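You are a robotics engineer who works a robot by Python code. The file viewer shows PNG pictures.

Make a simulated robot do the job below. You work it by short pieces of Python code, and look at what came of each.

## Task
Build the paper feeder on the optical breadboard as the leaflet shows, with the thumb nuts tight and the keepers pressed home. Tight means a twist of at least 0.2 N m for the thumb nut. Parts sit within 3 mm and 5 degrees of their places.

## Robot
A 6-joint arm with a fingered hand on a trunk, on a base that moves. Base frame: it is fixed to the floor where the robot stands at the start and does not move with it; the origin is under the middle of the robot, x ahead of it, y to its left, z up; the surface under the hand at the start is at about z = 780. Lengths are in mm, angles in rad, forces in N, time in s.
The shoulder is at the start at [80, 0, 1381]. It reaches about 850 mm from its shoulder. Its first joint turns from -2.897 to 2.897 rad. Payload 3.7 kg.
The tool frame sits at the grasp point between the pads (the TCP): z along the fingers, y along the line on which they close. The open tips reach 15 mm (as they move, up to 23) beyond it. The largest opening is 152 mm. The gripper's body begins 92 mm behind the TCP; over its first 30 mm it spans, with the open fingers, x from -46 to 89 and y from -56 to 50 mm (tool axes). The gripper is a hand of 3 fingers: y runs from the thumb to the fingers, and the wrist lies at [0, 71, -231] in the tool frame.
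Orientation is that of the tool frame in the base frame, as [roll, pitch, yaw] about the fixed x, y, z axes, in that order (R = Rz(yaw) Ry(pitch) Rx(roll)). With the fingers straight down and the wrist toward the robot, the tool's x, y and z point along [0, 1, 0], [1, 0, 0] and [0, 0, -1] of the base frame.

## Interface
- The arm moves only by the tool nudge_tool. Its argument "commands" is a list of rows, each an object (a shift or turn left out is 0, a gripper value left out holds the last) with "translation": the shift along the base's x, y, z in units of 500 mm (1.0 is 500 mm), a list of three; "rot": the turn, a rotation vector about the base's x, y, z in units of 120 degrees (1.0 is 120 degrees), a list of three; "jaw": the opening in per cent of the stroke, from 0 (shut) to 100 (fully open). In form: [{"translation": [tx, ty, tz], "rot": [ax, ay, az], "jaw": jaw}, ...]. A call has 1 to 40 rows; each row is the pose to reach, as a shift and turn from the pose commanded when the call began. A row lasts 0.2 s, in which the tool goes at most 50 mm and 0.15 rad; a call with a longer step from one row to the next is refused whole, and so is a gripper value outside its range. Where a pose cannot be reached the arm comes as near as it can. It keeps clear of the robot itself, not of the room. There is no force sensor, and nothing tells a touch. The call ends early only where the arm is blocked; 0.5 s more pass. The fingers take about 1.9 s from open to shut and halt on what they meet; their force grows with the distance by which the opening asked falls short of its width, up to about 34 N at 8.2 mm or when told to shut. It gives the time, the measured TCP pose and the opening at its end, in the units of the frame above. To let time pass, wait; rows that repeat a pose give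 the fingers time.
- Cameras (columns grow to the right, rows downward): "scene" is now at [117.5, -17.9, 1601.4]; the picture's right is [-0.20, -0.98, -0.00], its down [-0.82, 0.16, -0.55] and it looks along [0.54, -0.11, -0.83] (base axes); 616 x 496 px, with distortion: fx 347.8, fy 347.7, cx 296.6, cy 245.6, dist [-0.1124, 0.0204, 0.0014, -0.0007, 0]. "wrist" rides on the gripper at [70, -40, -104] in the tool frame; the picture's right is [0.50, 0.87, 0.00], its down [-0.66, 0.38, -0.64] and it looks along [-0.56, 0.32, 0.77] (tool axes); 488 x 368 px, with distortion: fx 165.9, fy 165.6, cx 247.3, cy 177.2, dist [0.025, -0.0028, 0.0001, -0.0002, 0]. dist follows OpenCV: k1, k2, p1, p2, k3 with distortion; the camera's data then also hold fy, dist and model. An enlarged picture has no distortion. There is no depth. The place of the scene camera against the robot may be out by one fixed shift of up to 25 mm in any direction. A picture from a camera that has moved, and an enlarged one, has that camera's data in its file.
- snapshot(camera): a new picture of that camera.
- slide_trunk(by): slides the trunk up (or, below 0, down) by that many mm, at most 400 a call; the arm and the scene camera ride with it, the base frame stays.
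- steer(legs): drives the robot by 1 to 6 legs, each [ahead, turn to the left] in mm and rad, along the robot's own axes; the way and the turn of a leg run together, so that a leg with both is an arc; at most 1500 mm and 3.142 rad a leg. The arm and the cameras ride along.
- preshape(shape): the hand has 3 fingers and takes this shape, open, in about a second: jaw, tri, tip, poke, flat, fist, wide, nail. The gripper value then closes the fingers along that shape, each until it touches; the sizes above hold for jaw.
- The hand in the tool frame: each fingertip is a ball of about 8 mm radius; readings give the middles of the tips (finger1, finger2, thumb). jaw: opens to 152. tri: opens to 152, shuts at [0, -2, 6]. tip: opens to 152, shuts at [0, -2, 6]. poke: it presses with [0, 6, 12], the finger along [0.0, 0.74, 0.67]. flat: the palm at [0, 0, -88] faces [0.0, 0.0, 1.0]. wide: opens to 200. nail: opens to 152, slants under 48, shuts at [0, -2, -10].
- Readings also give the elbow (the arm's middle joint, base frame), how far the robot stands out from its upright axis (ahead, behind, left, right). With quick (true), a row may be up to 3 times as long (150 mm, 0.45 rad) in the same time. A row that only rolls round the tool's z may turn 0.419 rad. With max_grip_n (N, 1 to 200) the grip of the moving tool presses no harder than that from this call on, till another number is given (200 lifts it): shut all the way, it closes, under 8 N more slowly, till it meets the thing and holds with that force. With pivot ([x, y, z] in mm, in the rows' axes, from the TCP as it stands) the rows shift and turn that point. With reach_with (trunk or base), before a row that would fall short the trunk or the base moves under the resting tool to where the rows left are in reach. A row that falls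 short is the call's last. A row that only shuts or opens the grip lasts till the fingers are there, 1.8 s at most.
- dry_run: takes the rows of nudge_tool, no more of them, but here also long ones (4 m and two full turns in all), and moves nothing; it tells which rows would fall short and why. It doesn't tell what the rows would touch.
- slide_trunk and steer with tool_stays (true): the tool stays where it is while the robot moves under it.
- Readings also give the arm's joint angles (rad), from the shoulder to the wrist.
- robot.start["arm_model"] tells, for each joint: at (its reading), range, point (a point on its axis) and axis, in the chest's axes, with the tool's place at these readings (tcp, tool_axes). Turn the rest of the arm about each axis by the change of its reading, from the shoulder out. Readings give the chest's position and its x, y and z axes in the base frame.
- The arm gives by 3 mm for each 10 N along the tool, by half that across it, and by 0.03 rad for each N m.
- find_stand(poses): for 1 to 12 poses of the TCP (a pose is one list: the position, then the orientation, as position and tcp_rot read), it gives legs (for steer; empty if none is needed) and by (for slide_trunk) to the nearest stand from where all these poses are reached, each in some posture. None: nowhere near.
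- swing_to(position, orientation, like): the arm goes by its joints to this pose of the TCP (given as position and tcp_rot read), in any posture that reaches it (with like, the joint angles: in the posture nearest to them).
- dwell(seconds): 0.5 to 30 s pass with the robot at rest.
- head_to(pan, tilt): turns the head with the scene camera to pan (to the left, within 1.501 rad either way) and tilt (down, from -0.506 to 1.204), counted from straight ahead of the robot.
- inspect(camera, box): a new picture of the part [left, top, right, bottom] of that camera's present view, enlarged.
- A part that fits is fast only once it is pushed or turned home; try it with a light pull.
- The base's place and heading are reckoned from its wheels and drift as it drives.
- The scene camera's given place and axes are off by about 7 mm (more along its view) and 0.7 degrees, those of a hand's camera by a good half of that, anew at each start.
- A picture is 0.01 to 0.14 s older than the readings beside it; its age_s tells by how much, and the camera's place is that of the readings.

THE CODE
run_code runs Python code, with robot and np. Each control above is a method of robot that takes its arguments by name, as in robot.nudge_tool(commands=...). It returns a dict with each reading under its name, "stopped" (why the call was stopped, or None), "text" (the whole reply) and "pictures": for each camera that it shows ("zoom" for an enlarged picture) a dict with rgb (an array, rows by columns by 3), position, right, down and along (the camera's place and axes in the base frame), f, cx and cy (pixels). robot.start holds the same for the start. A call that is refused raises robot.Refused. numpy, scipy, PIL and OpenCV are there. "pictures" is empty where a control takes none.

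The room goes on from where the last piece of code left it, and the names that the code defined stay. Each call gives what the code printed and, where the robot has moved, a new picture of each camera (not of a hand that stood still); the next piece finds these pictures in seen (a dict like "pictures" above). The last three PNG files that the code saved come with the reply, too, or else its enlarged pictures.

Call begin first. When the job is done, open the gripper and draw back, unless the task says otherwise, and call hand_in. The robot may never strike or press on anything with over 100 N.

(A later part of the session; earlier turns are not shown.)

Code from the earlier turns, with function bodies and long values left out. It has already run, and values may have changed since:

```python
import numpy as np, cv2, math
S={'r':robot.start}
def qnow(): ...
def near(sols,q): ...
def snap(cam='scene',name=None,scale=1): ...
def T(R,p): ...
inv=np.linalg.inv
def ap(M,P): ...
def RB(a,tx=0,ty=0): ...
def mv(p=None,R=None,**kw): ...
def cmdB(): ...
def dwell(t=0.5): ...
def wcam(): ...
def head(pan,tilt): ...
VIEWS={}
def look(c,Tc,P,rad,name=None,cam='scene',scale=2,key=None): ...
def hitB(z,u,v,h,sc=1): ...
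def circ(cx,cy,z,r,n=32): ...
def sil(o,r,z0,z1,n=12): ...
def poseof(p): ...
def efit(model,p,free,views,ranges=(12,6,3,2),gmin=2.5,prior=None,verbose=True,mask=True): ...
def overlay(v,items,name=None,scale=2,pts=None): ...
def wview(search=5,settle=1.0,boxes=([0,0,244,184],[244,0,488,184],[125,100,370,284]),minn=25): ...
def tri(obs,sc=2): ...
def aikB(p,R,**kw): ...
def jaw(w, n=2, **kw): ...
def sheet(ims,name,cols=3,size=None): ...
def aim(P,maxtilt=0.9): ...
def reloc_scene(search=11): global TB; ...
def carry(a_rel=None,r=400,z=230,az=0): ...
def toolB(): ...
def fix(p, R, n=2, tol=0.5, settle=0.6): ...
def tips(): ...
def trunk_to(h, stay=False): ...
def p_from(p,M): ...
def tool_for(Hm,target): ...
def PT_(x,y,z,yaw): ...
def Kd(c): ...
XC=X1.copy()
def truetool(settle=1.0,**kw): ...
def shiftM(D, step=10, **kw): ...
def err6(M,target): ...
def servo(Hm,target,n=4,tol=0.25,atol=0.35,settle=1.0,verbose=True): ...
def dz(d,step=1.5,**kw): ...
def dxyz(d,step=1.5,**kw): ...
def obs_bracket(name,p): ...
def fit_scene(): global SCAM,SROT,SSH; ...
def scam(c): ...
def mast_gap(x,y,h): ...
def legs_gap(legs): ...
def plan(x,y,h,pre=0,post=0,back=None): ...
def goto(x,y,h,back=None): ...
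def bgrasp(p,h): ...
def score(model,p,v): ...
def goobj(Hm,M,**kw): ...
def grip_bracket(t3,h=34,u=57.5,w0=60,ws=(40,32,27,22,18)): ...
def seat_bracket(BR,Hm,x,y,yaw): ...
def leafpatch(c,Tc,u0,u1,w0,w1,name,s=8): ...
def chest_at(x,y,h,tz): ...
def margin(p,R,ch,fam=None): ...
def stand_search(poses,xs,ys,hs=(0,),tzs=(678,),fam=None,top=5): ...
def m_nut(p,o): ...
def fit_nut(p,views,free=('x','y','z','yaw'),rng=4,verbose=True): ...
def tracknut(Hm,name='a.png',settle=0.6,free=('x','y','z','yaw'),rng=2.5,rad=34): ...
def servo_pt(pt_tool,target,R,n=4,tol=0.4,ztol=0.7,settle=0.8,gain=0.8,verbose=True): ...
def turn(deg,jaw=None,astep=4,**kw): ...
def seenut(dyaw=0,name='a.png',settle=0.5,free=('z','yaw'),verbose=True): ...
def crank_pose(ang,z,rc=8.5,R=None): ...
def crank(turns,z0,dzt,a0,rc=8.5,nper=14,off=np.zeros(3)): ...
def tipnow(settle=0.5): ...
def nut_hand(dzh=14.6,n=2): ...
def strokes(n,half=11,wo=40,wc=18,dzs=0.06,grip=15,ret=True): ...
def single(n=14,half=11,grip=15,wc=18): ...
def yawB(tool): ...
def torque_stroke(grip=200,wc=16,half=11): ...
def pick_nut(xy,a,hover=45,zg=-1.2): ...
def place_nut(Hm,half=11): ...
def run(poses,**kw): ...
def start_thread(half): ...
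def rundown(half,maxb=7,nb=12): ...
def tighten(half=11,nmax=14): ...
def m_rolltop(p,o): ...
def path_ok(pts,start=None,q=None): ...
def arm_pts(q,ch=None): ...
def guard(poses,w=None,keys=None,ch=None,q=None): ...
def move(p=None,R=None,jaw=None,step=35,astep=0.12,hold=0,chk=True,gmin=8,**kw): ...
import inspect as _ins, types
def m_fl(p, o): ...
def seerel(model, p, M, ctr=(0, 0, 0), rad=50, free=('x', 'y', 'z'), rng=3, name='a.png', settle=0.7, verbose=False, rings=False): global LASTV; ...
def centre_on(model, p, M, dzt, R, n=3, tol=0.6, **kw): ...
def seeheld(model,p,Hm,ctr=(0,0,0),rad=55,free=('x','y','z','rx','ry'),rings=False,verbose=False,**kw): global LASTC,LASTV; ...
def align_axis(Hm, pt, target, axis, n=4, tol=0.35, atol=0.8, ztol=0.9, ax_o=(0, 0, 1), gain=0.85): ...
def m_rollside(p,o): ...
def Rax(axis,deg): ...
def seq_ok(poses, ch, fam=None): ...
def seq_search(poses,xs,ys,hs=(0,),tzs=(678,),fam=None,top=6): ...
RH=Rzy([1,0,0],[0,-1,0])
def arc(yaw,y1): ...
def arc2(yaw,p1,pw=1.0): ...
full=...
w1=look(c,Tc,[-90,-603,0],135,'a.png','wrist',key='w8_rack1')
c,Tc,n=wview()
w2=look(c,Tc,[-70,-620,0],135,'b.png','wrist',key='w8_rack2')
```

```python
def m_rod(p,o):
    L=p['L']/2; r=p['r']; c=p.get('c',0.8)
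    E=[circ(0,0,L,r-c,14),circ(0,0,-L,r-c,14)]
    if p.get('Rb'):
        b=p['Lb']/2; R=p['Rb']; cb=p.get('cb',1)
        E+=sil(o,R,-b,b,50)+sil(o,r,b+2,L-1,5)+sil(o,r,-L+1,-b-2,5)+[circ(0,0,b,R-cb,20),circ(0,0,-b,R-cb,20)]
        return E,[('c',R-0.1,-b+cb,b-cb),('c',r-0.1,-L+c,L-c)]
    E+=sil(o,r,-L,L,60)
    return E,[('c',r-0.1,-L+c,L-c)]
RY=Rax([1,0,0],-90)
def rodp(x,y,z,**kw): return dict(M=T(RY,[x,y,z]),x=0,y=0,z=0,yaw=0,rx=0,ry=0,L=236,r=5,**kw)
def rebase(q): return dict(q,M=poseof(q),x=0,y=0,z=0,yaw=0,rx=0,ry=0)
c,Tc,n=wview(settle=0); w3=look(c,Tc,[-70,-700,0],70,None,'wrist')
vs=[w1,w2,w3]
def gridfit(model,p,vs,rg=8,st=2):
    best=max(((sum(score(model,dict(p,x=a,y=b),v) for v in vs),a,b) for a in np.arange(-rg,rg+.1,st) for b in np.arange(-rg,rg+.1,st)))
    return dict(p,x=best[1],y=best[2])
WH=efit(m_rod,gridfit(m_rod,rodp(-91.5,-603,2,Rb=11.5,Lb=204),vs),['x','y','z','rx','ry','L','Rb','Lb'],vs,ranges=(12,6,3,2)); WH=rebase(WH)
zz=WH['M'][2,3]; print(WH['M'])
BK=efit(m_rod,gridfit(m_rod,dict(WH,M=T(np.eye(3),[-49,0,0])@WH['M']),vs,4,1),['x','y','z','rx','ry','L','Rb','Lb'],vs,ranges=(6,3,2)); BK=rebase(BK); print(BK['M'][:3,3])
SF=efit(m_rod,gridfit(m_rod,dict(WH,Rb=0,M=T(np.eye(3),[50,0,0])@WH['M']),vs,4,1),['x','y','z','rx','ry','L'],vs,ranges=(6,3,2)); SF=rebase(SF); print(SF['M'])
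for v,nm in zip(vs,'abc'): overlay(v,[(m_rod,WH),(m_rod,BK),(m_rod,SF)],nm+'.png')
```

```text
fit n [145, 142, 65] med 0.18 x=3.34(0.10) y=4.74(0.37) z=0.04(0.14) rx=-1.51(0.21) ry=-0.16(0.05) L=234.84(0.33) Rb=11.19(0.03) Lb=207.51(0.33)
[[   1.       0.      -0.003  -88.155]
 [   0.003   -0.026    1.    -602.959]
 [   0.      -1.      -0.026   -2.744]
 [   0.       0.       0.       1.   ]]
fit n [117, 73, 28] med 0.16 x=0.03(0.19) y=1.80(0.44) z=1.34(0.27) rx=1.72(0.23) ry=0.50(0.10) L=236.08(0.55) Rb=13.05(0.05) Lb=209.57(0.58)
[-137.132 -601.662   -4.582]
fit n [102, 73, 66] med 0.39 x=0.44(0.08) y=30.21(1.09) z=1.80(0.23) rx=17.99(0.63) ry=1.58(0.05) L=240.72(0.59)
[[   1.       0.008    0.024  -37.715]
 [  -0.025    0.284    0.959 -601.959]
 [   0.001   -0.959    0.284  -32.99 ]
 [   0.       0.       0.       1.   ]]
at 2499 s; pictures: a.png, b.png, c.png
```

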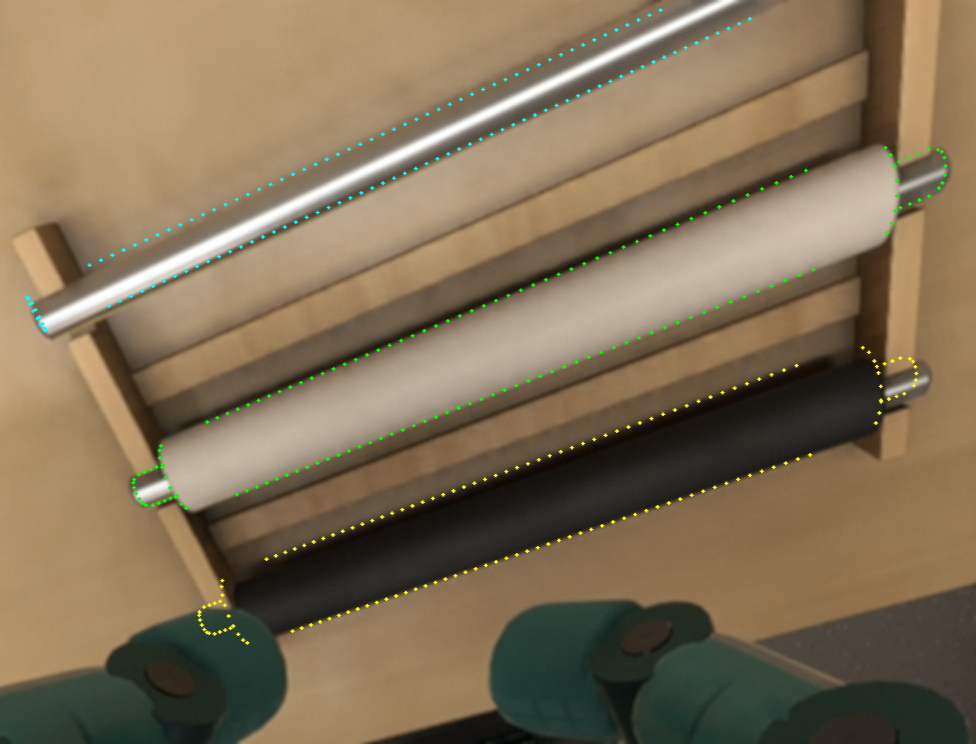

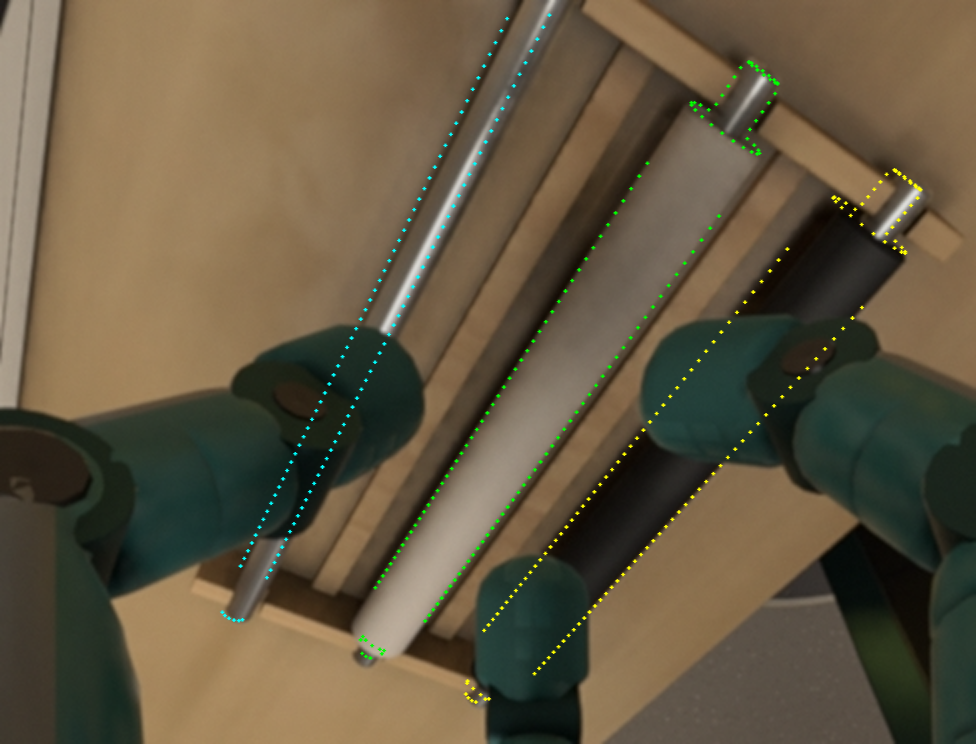

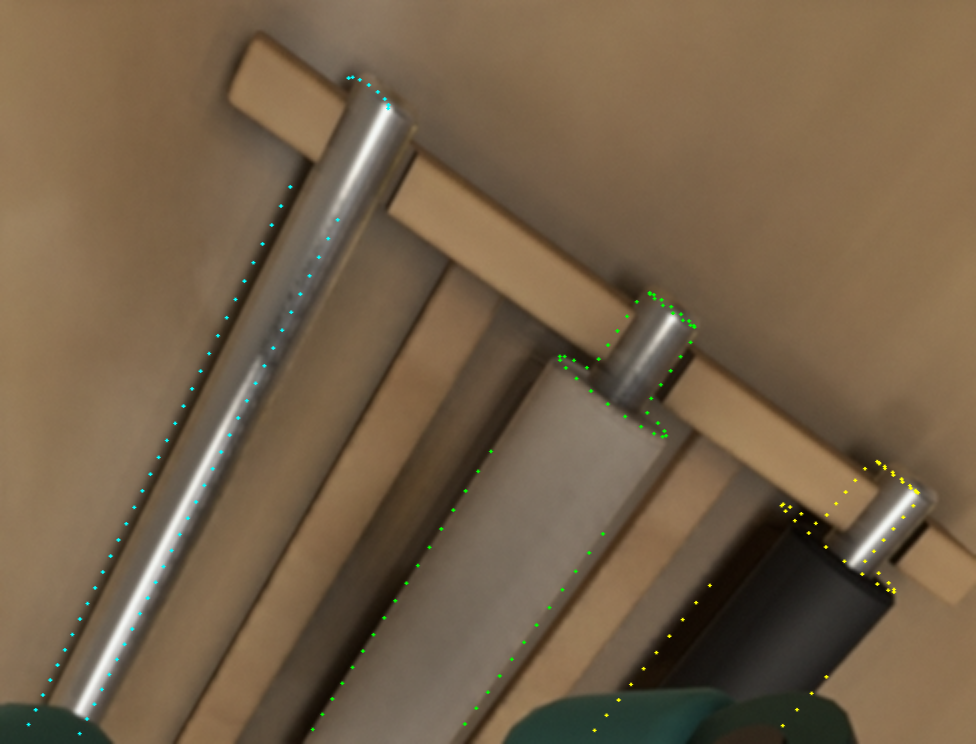

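```python
s8=VIEWS['s8_rack']; s4=VIEWS['s4_rack']
print('shaft -Y',tri([(s8,(1020,216)),(w3,(385,102))]))
print('white -Y',tri([(s8,(1079,396)),(w3,(672,310)),(w1,(938,170)),(w2,(762,72))]))
print('black -Y',tri([(s8,(1143,586)),(w3,(912,487)),(w1,(922,379)),(w2,(915,192))]))
print('shaft +Y',tri([(w1,(45,318)),(w2,(240,613)),(s4,(283,208))]))
print('white +Y',tri([(w1,(140,492)),(w2,(365,658)),(s4,(209,385))]))
print('s4 shaft -Y',tri([(s4,(1155,418)),(s8,(1020,216)),(w3,(385,102))]))
for h in (0,3,5): print(h,hitB(w3,385,102,h,2),hitB(w2,240,613,h,2),hitB(w1,45,318,h,2))
```

```text
shaft -Y (array([ -37.645, -720.542,    0.943]), [array([-0.9, -0.3]), array([ 1.6, -1.1])])
white -Y (array([ -87.799, -720.373,    0.74 ]), [array([ 0.2, -0.4]), array([ 0.2, -0.3]), array([-0.9, -0.7]), array([1.2, 0.5])])
black -Y (array([-137.846, -719.633,    2.121]), [array([-1. , -0.7]), array([0.8, 4.2]), array([-1.2, -0.2]), array([ 2. , -3.4])])
shaft +Y (array([ -37.214, -488.253,    0.886]), [array([1.3, 2.1]), array([ 0.5, -1.2]), array([-0.7, -2.9])])
white +Y (array([ -87.406, -487.708,    0.578]), [array([-0.1,  0.6]), array([ 1.4, -1. ]), array([-0.6, -2.6])])
s4 shaft -Y (array([ -37.705, -721.054,   -0.652]), [array([-2.2, -3.2]), array([0.2, 2.4]), array([ 3.3, -6. ])])
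0 [ -37.609 -720.301    0.   ] [ -37.312 -486.571    0.   ] [ -36.667 -487.86     0.   ]
3 [ -37.329 -720.416    3.   ] [ -37.037 -489.928    3.   ] [ -36.646 -489.025    3.   ]
5 [ -37.143 -720.493    5.   ] [ -36.854 -492.167    5.   ] [ -36.632 -489.802    5.   ]
at 2499 s; pictures: none, as the robot has not moved
```

```python
print('slat',tri([(w3,(452,263)),(s8,(988,325))]),tri([(w3,(497,298)),(s8,(1000,357))]))
print('rail',tri([(w3,(387,207)),(s8,(986,250))]))
SF=rodp(-37.5,-604.3,1.0); WH=rodp(-87.6,-604.2,1.0,Rb=11.2,Lb=207); BK=rodp(-137.7,-603.8,1.0,Rb=11.2,Lb=207)
mv([-43,-673,45],RB(180),jaw=100*33/152,step=15)
mv([-43,-673,24],RB(180),step=8); fix([-43,-673,24],RB(180))
c,Tc,n=wview(settle=0.3); v=look(c,Tc,[-40,-675,1],55,None,'wrist')
overlay(v,[(m_rod,SF),(m_rod,WH)],'a.png'); print(toolB()[:3,3],tips())
```

```text
slat (array([ -58.8  , -707.71 ,  -14.435]), [array([-0.6,  0.3]), array([0.4, 0.1])]) (array([ -67.796, -707.65 ,  -14.096]), [array([ 1.8, -1.1]), array([-1.2, -0.4])])
rail (array([ -44.386, -709.966,   -1.143]), [array([-1.3,  0.8]), array([0.7, 0.3])])
Traceback (most recent call last):
  File "code137", line 6, in <module>
    c,Tc,n=wview(settle=0.3); v=look(c,Tc,[-40,-675,1],55,None,'wrist')
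           ~~~~~^^^^^^^^^^^^
  File "code27", line 3, in wview
    if settle: dwell(settle)
               ~~~~~^^^^^^^^
  File "code19", line 2, in dwell
    def dwell(t=0.5): return upd(robot.dwell(seconds=t))
                                 ~~~~~~~~~~~^^^^^^^^^^^
Refused: 0.3 is not a number from 0.5 to 30
at 2504 s; pictures: scene, wrist
```

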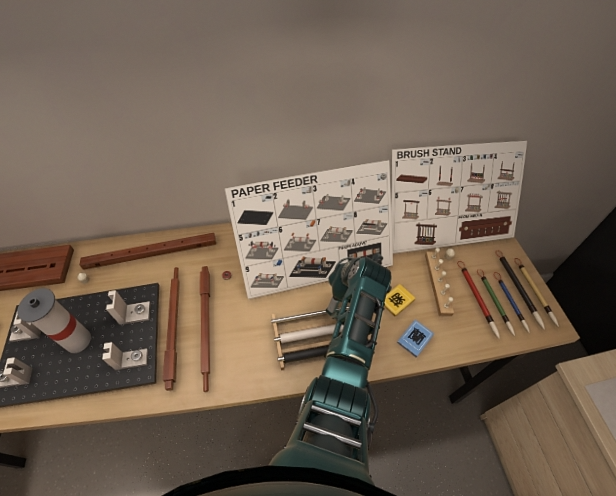

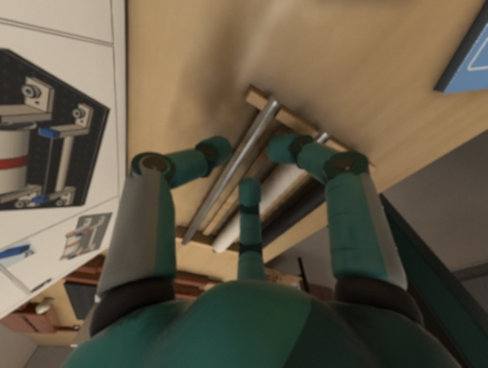

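```python
c,Tc,n=wview(settle=0); v=look(c,Tc,[-40,-685,1],55,None,'wrist')
overlay(v,[(m_rod,SF),(m_rod,WH)],'b.png'); print(toolB()[:3,3],tips())
dz(-19,step=5)
c,Tc,n=wview(settle=0.6); v=look(c,Tc,[-40,-680,1],55,None,'wrist')
overlay(v,[(m_rod,SF),(m_rod,WH)],'a.png'); print(toolB()[:3,3],tips())
```

```text
[ -44.528 -671.622   22.229] w 32.5 r [24.8 24.3 25.2] z [5.7 5.6 5. ]
[ -43.617 -672.293    2.829] w 32.5 r [24.8 24.3 25.2] z [5.7 5.6 5. ]
at 2506 s; pictures: scene, wrist, b.png, a.png
```

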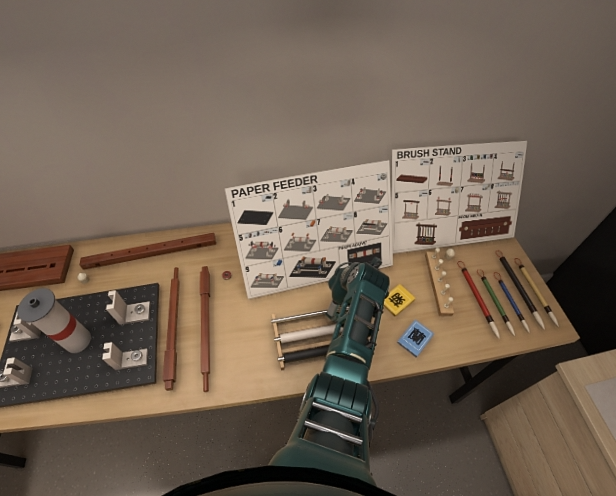

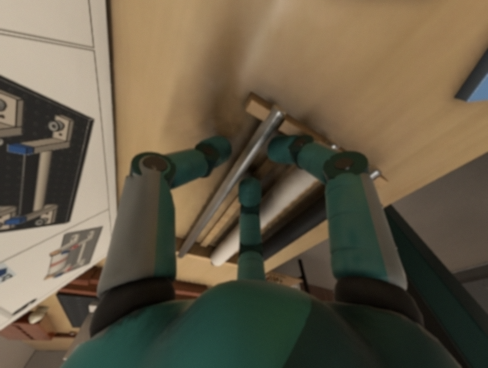

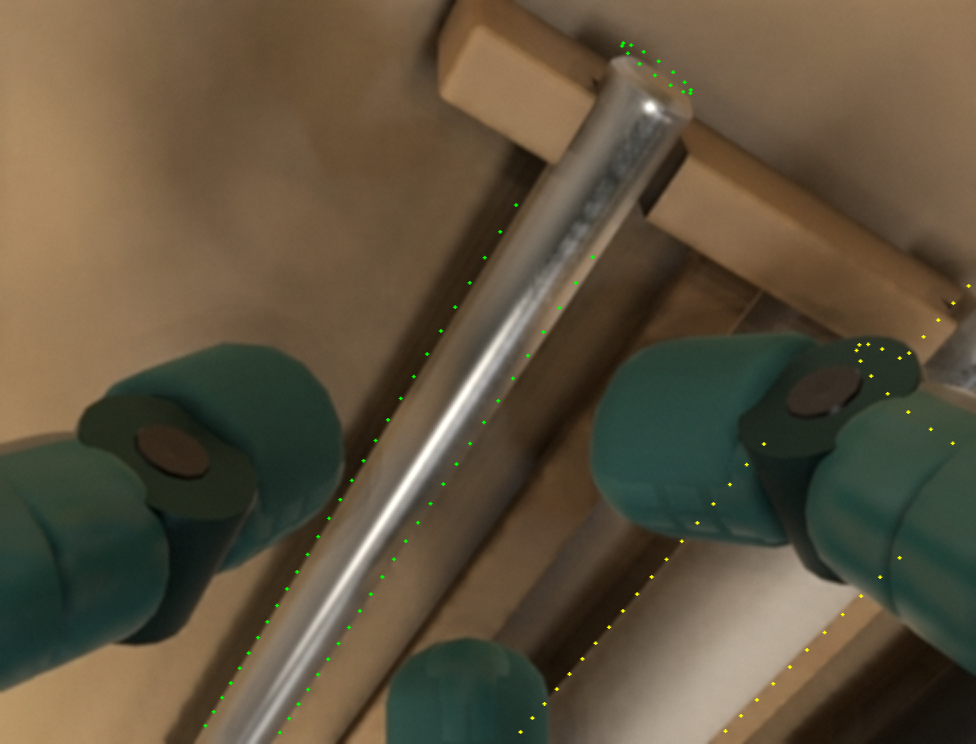

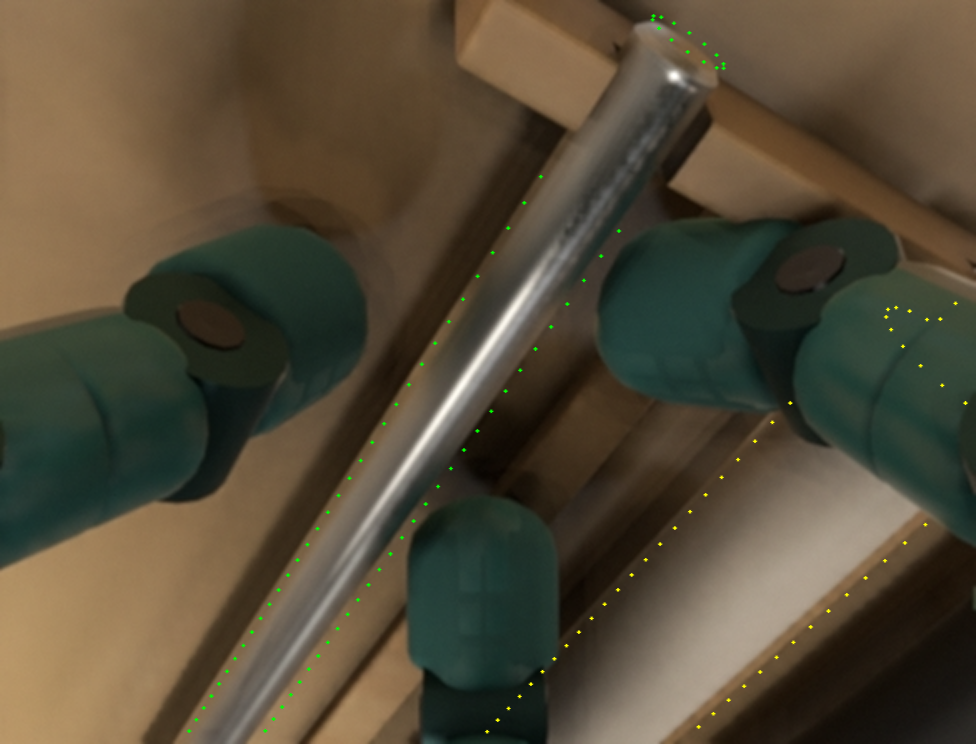

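```python
dxyz([0.5,0,1.5])
jaw(24,max_grip_n=200); print(tips())
for w in (19,15,11,7): jaw(w); print(tips())
print(S['r']['fingertips'])
c,Tc,n=wview(settle=0.5); tool=Tc@inv(XC); Hs=inv(tool)@SF['M']; print(Hs)
dz(8,step=2)
c,Tc,n=wview(settle=0.6); tool=Tc@inv(XC); print(tool[:3,3],tips())
v=look(c,Tc,[-40,-640,5],110,None,'wrist'); overlay(v,[(m_rod,dict(SF,M=tool@Hs))],'a.png')
cs=snap('scene'); Ts=scam(cs); vs_=look(cs,Ts,[-40,-510,5],50,None); overlay(vs_,[(m_rod,dict(SF,M=tool@Hs)),(m_rod,WH)],'b.png')
```

```text
w 23.4 r [21.  21.  20.9] z [7.4 7.7 5.8]
w 19.1 r [ 7.7  8.5 16.9] z [1.6 1.9 5.3]
w 17.1 r [ 7.7  8.5 15.5] z [1.6 1.9 5.7]
w 16.0 r [ 8.   6.4 15. ] z [1.4 2.3 6.1]
w 16.0 r [ 6.4  5.3 16.1] z [1.1 0.7 5.4]
[[5.2, 3.7, 1.1], [-4.2, 3.3, 0.7], [0.0, -16.1, 5.4]]
[[ -0.006   0.004  -1.    -67.298]
 [ -1.     -0.007   0.006  -6.352]
 [ -0.007   1.      0.004   4.856]
 [  0.      0.      0.      1.   ]]
[ -42.811 -672.273   12.829] w 16.0 r [ 6.4  5.3 16.1] z [1.1 0.7 5.4]
at 2513 s; pictures: scene, wrist, a.png, b.png
```

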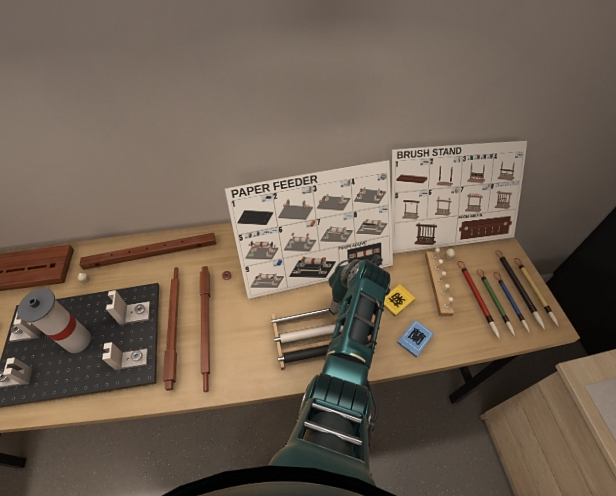

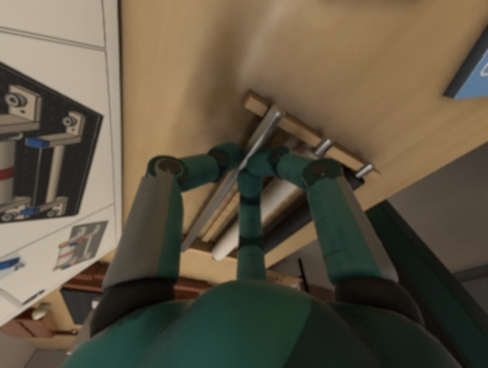

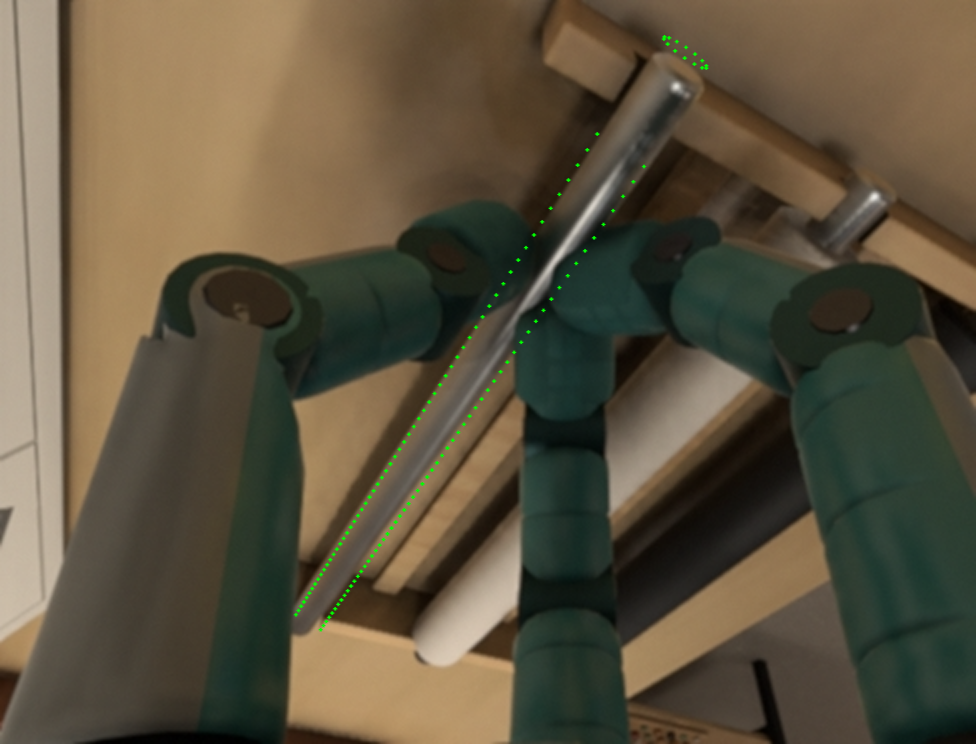

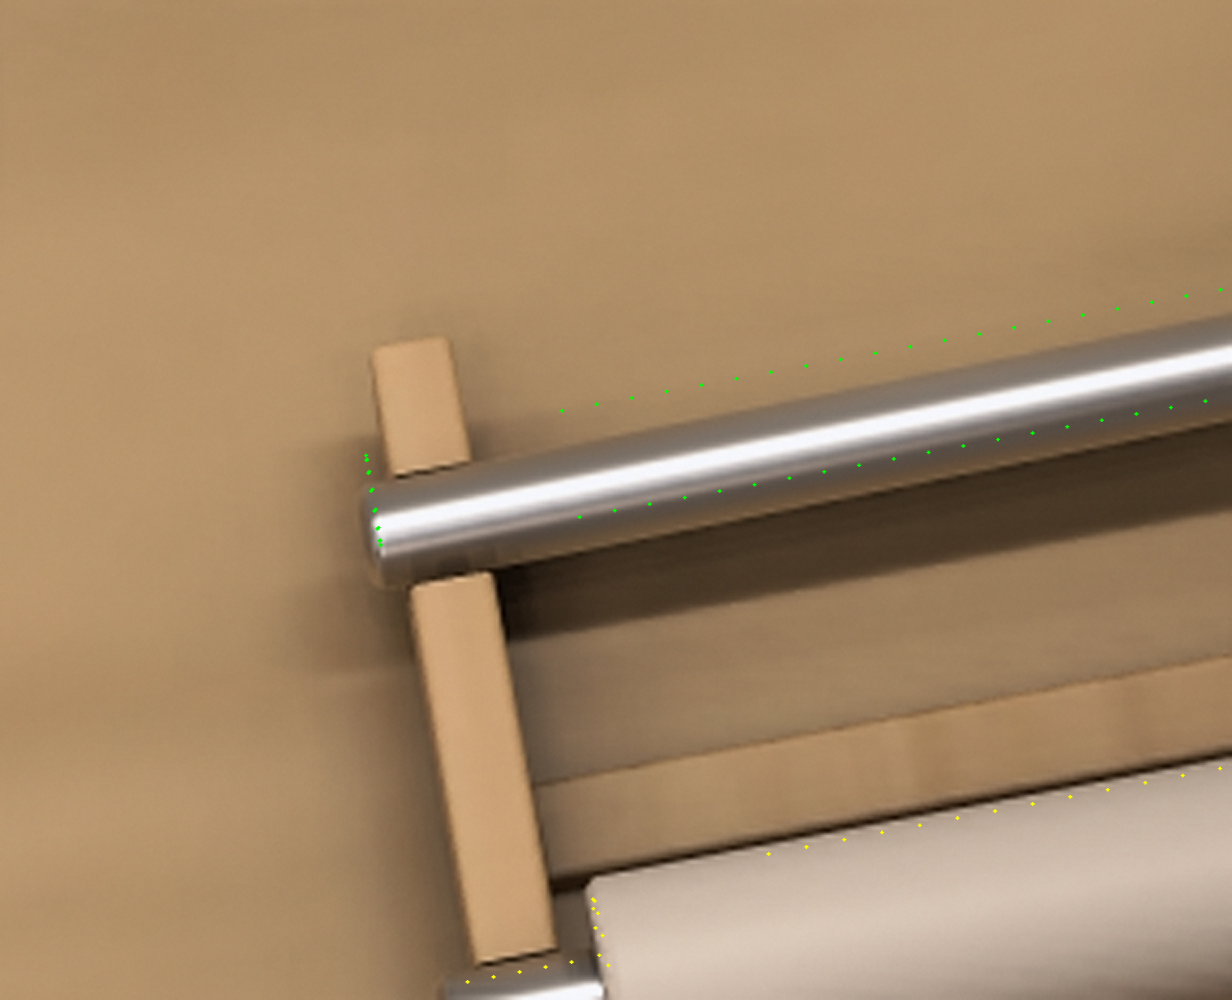

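```python
dz(-8,step=2); jaw(20); jaw(32); print(tips())
dz(-3.5); print(toolB()[:3,3])
jaw(24); print(tips())
for w in (19,15,11,7): jaw(w); print(tips())
print(S['r']['fingertips'])
c,Tc,n=wview(settle=0.5); tool=Tc@inv(XC); Hs=inv(tool)@SF['M']; print(Hs[:3,3])
v=look(c,Tc,[-40,-660,5],70,None,'wrist'); overlay(v,[(m_rod,SF)],'a.png')
PIV=np.array([-37.5,-491.5,-4.0]); p0,R0c=cmdB()
def arcpose(th,up=0):
    D=T(Rax([1,0,0],-th),[0,0,0]); D[:3,3]=PIV-D[:3,:3]@PIV+np.array([0,0,up]); M=D@T(R0c,p0); return M[:3,3],M[:3,:3]
q=qnow()
for th in range(0,91,10):
    s=near(aikB(*arcpose(th)),q); print(th,np.round(arcpose(th)[0]),None if s is None else np.round(s,2)); q=q if s is None else s
```

```text
w 30.7 r [24.3 24.4 23.1] z [5.6 5.9 5.8]
[ -43.252 -672.036    1.929]
w 23.1 r [ 9.5  8.1 18.2] z [1.1 0.7 5. ]
w 20.4 r [ 7.7  6.9 17.6] z [0.4 1.7 4.9]
w 19.7 r [ 6.5  6.8 17.6] z [1.5 1.7 4.9]
w 18.9 r [ 5.7  6.8 15.7] z [0.3 1.7 5.1]
w 18.9 r [ 5.7  6.8 15.7] z [0.3 1.7 5.1]
[[5.0, 2.7, 0.3], [-6.0, 3.3, 1.7], [0.2, -15.7, 5.1]]
[-67.688  -5.693   0.751]
0 [ -42. -673.    3.] [ 0.56  0.43  0.    1.04  0.43 -0.89  2.44]
10 [ -42. -669.   34.] [ 0.47  0.34  0.    1.29  0.19 -0.94  2.58]
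20 [ -42. -660.   65.] [ 0.36  0.28  0.    1.46 -0.05 -0.97  2.7 ]
30 [ -42. -645.   93.] [ 0.23  0.25  0.    1.55 -0.3  -1.    2.8 ]
40 [ -42. -626.  118.] [ 0.09  0.23  0.    1.59 -0.55 -1.04  2.9 ]
50 [ -42. -603.  140.] None
60 [ -42. -576.  157.] None
70 [ -42. -547.  169.] None
80 [ -42. -516.  176.] [-0.39  0.35  0.    1.1  -1.47 -1.27 -2.95]
90 [ -42. -485.  178.] [-0.46  0.49  0.    0.71 -1.65 -1.38 -2.77]
at 2522 s; pictures: scene, wrist, a.png
```

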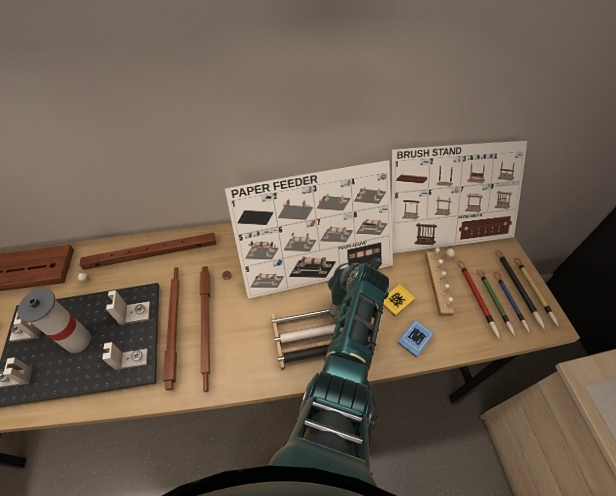

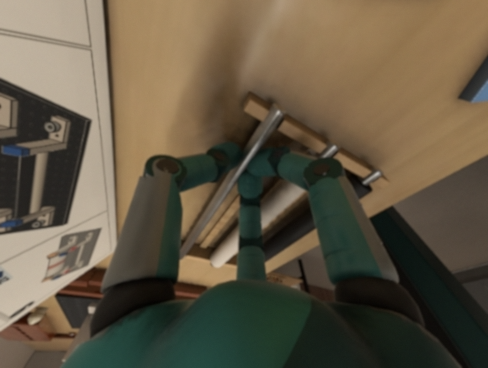

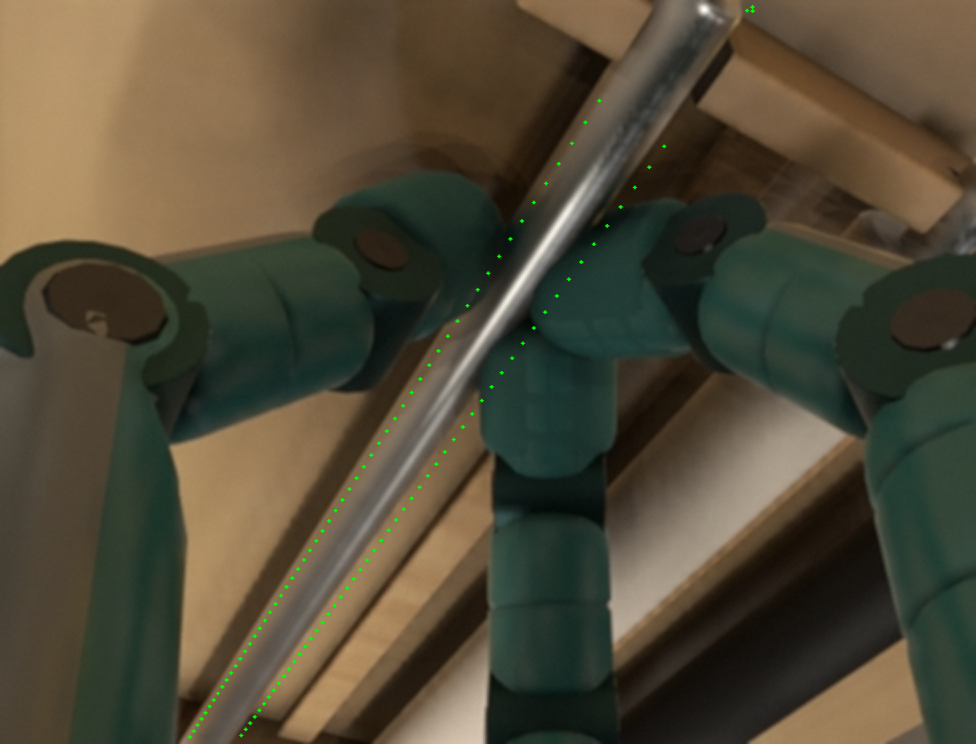

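```python
ims=[]
for k in range(4):
    if k: dz(8,step=2)
    dwell(0.6); cs=snap('scene'); Ts=scam(cs); vs_=look(cs,Ts,[-40,-510,10],50,None)
    ims.append(overlay(vs_,[(m_rod,SF)],None,1)); print(toolB()[:3,3],tips())
sheet(ims,'b.png',2)
c,Tc,n=wview(settle=0); tool=Tc@inv(XC)
v=look(c,Tc,[-40,-640,20],110,None,'wrist'); overlay(v,[(m_rod,dict(SF,M=tool@Hs))],'a.png')
```

```text
[ -43.464 -671.967    1.529] w 18.9 r [ 5.7  6.8 15.7] z [0.3 1.7 5.1]
[ -42.904 -672.995    8.929] w 18.9 r [ 5.7  5.9 15.7] z [0.3 0.  5.1]
[ -43.839 -672.833   17.029] w 18.8 r [ 5.7  5.9 15.7] z [0.3 0.  5.1]
[ -42.488 -673.741   25.329] w 18.8 r [ 5.7  5.9 15.7] z [0.3 0.  5.1]
at 2528 s; pictures: scene, wrist, b.png, a.png
```

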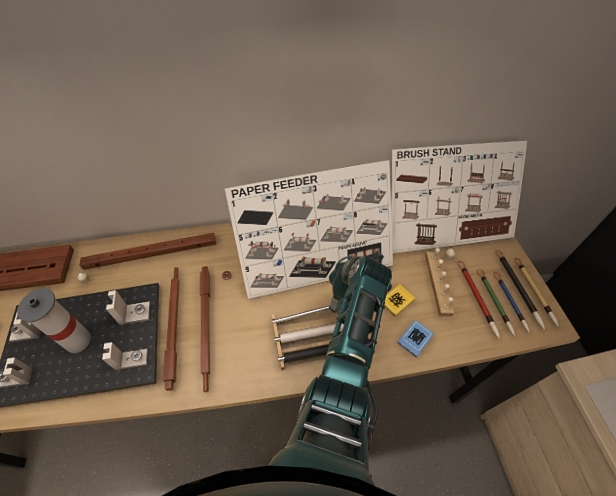

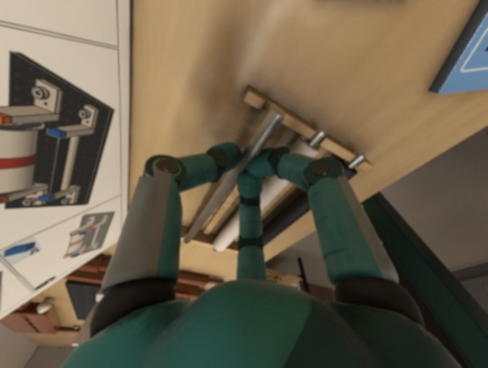

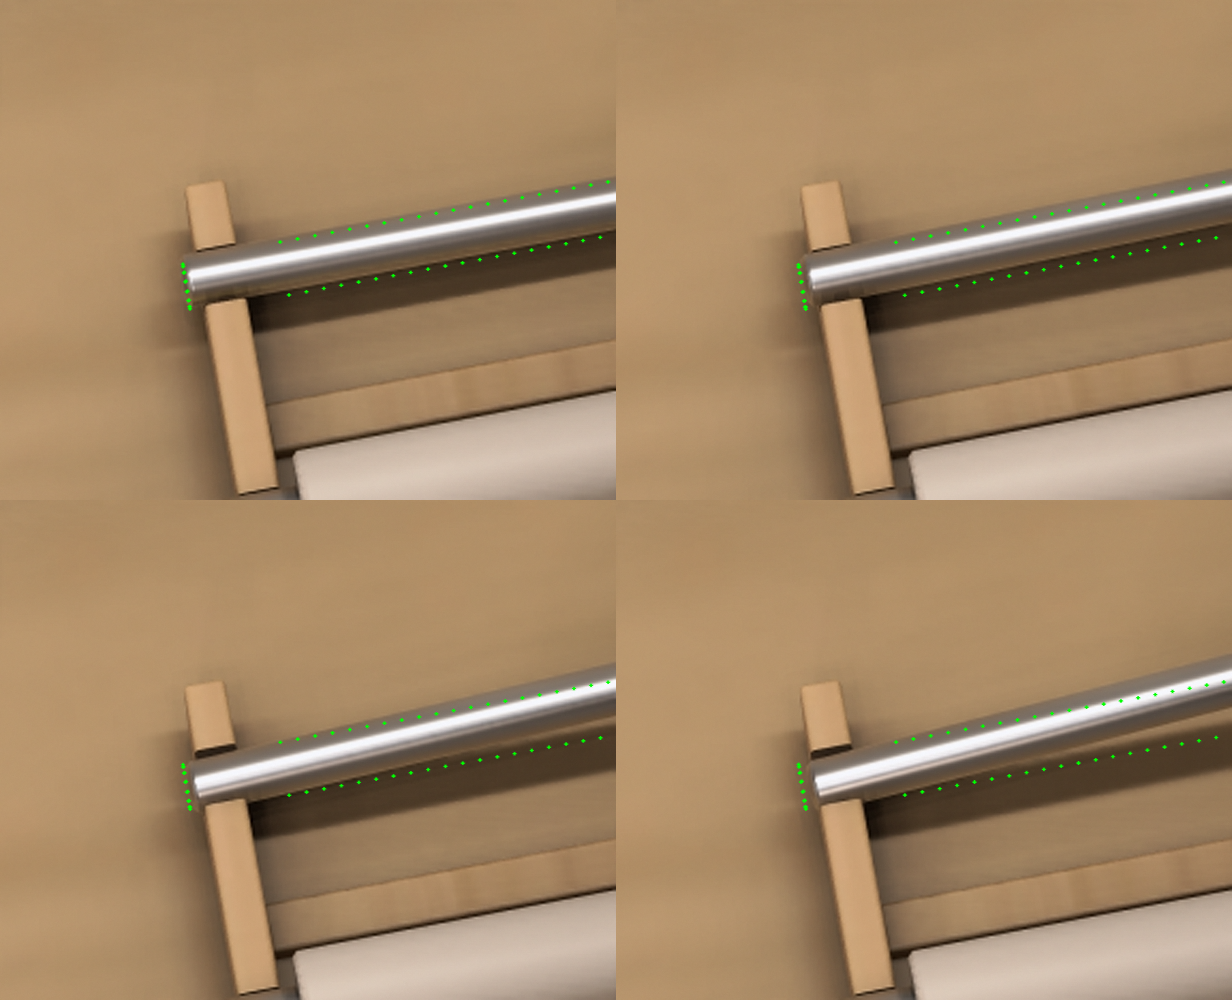

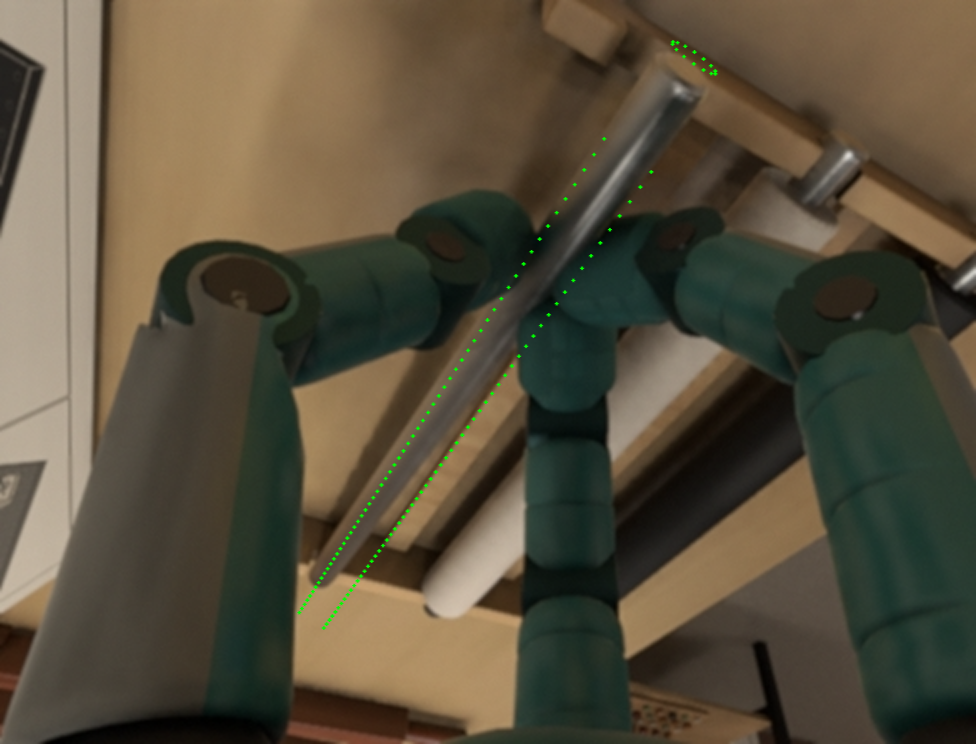

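```python
PT=np.array([0,-6.,2.]); pin0=p0+R0c@PT+np.array([0,2.0,0])
def pivpose(th,roll_=0,up=0):
    Rr=Rax([1,0,0],-th); P=PIV+Rr@(pin0-PIV)+np.array([0,0,up]); ax=Rr@np.array([0,-1.,0])
    R=Rax(ax,roll_)@R0c; return P-R@PT,R
q=qnow()
for th in range(10,91,10):
    out=[]
    for rl in (0,10,20):
        s=near(aikB(*pivpose(th,rl)),q); out.append(None if s is None else np.round(s[[1,3,4,5,6]],2).tolist())
    print(th,np.round(pivpose(th)[0]),out)
def pinchpic(name=None,rad=45):
    dwell(0.5); c=snap('wrist'); Tc=wcam(); tool=Tc@inv(XC); v=look(c,Tc,ap(tool,[0,-5,2]),rad,name,'wrist'); print(np.round(tool[:3,3],1),S['r']['fingertips']); return v
ims=[]
for th in (10,15,20,25,30):
    mv(*pivpose(th),step=5)
    if th%10==0: ims.append(pinchpic()['rgb'])
sheet(ims,'a.png',2)
cs=snap('scene'); Ts=scam(cs); vs_=look(cs,Ts,[-40,-510,10],50,'b.png')
```

```text
10 [ -42. -667.   34.] [[0.4, 1.21, 0.39, -1.02, 2.52], [0.3, 1.31, 0.58, -0.92, 2.35], [0.22, 1.33, 0.84, -0.83, 2.09]]
20 [ -42. -658.   64.] [[0.39, 1.35, 0.35, -1.13, 2.59], [0.29, 1.44, 0.53, -1.04, 2.41], [0.22, 1.46, 0.77, -0.96, 2.17]]
30 [ -42. -644.   92.] [[0.37, 1.48, 0.32, -1.23, 2.66], [0.29, 1.55, 0.49, -1.14, 2.48], [0.22, 1.58, 0.71, -1.08, 2.25]]
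40 [ -42. -626.  117.] [[0.36, 1.59, 0.28, -1.31, 2.73], [0.29, 1.66, 0.45, -1.24, 2.55], [0.23, 1.68, 0.65, -1.19, 2.33]]
50 [ -42. -603.  139.] [[0.36, 1.69, 0.25, -1.39, 2.8], [0.3, 1.74, 0.41, -1.33, 2.62], [0.25, 1.76, 0.59, -1.29, 2.42]]
60 [ -42. -577.  156.] [[0.35, 1.77, 0.2, -1.45, 2.87], [0.31, 1.81, 0.36, -1.41, 2.69], [0.27, 1.82, 0.53, -1.39, 2.5]]
70 [ -42. -548.  168.] [[0.35, 1.83, 0.16, -1.49, 2.94], [0.32, 1.85, 0.31, -1.47, 2.76], [0.3, 1.86, 0.46, -1.47, 2.58]]
80 [ -42. -518.  176.] [None, [0.33, 1.88, 0.25, -1.51, 2.84], [0.32, 1.87, 0.39, -1.53, 2.66]]
90 [ -42. -487.  178.] [None, [0.34, 1.88, 0.19, -1.54, 2.91], [0.35, 1.86, 0.32, -1.57, 2.74]]
Traceback (most recent call last):
  File "code106", line 23, in move
    wv=guard(interp(CMD['p'],CMD['R'],p,R,15,0.1),max(S['r']['width'],0 if jaw is None else jaw*1.52))
  File "code106", line 14, in guard
    q=s; P=arm_pts(s,ch)
           ~~~~~~~^^^^^^
  File "code106", line 4, in arm_pts
    c,C=ch or chest(); p,R,pts,axs=fk(q,True); P=ap(inv(TB),c+pts@C.T)
                                   ~~^^^^^^^^
  File "code3", line 10, in fk
    pts.append(R@PT[i]+t); axs.append(R@a)
               ~^~~~~~
ValueError: matmul: Input operand 1 does not have enough dimensions (has 0, gufunc core with signature (n?,k),(k,m?)->(n?,m?) requires 1)
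at 2528 s; pictures: none, as the robot has not moved
```

```python
import linecache
PINCH=np.array([0,-6.,2.])
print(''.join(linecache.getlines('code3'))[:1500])
# globals used by my helper functions
used=set()
for k,f_ in list(globals().items()):
    if isinstance(f_,types.FunctionType) and f_.__code__.co_filename.startswith('code'):
        def names(co):
            s=set(co.co_names)
            for c_ in co.co_consts:
                if isinstance(c_,types.CodeType): s|=names(c_)
            return s
        used|={n for n in names(f_.__code__) if n in globals() and not isinstance(globals()[n],(types.FunctionType,types.ModuleType))}
print(sorted(used))
```

```text
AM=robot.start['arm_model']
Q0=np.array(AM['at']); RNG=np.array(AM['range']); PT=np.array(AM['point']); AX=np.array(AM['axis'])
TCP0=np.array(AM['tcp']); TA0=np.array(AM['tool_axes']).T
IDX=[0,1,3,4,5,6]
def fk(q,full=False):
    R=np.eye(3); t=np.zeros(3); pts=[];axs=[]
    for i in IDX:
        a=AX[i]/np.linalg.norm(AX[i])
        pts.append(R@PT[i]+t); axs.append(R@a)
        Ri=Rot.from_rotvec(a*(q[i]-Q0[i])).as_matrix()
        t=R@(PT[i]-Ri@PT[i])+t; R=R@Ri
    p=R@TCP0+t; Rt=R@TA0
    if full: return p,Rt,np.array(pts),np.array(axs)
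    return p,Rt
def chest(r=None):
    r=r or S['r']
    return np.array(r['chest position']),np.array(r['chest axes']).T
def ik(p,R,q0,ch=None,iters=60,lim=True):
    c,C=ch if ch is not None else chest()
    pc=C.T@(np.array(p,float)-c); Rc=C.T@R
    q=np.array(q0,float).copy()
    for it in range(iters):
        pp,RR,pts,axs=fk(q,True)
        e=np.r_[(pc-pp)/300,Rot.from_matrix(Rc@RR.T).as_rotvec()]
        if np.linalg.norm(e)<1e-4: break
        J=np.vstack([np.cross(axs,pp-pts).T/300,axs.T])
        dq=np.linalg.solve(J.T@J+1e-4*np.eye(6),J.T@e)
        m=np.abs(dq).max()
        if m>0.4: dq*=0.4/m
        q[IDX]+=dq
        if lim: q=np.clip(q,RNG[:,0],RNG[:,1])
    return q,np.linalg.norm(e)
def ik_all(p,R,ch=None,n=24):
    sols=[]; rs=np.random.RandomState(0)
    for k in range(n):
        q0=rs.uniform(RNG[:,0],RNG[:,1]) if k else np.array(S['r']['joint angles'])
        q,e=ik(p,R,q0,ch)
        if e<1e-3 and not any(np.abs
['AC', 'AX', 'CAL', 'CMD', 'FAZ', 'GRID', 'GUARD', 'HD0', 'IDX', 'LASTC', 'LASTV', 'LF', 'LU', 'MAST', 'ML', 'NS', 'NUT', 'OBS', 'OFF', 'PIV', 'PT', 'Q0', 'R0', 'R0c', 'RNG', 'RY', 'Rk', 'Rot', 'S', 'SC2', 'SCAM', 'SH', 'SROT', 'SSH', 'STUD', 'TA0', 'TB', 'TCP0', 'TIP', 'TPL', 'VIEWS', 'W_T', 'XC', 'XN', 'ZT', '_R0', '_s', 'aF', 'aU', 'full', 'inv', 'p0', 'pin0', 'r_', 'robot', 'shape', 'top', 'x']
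at 2528 s; pictures: none, as the robot has not moved
```

```python
PT=np.array(robot.start['arm_model']['point'])
def pivpose(th,roll_=0,up=0):
    Rr=Rax([1,0,0],-th); P=PIV+Rr@(pin0-PIV)+np.array([0,0,up]); ax=Rr@np.array([0,-1.,0])
    R=Rax(ax,roll_)@R0c; return P-R@PINCH,R
ims=[]
for th in (10,15,20,25,30):
    mv(*pivpose(th),step=5)
    if th%10==0: ims.append(pinchpic()['rgb'])
sheet(ims,'a.png',2)
cs=snap('scene'); Ts=scam(cs); vs_=look(cs,Ts,[-40,-510,10],50,'b.png')
```

```text
[ -42.2 -667.    32.9] [[5.0, 2.7, 0.3], [-5.2, 2.7, 0.0], [0.2, -15.7, 5.1]]
[ -44.2 -659.7   62.1] [[5.0, 2.7, 0.3], [-5.2, 2.7, 0.0], [0.2, -15.7, 5.1]]
[ -40.8 -644.1   89.9] [[5.0, 2.7, 0.3], [-5.2, 2.7, 0.0], [0.2, -15.7, 5.1]]
at 2534 s; pictures: scene, wrist, a.png, b.png
```

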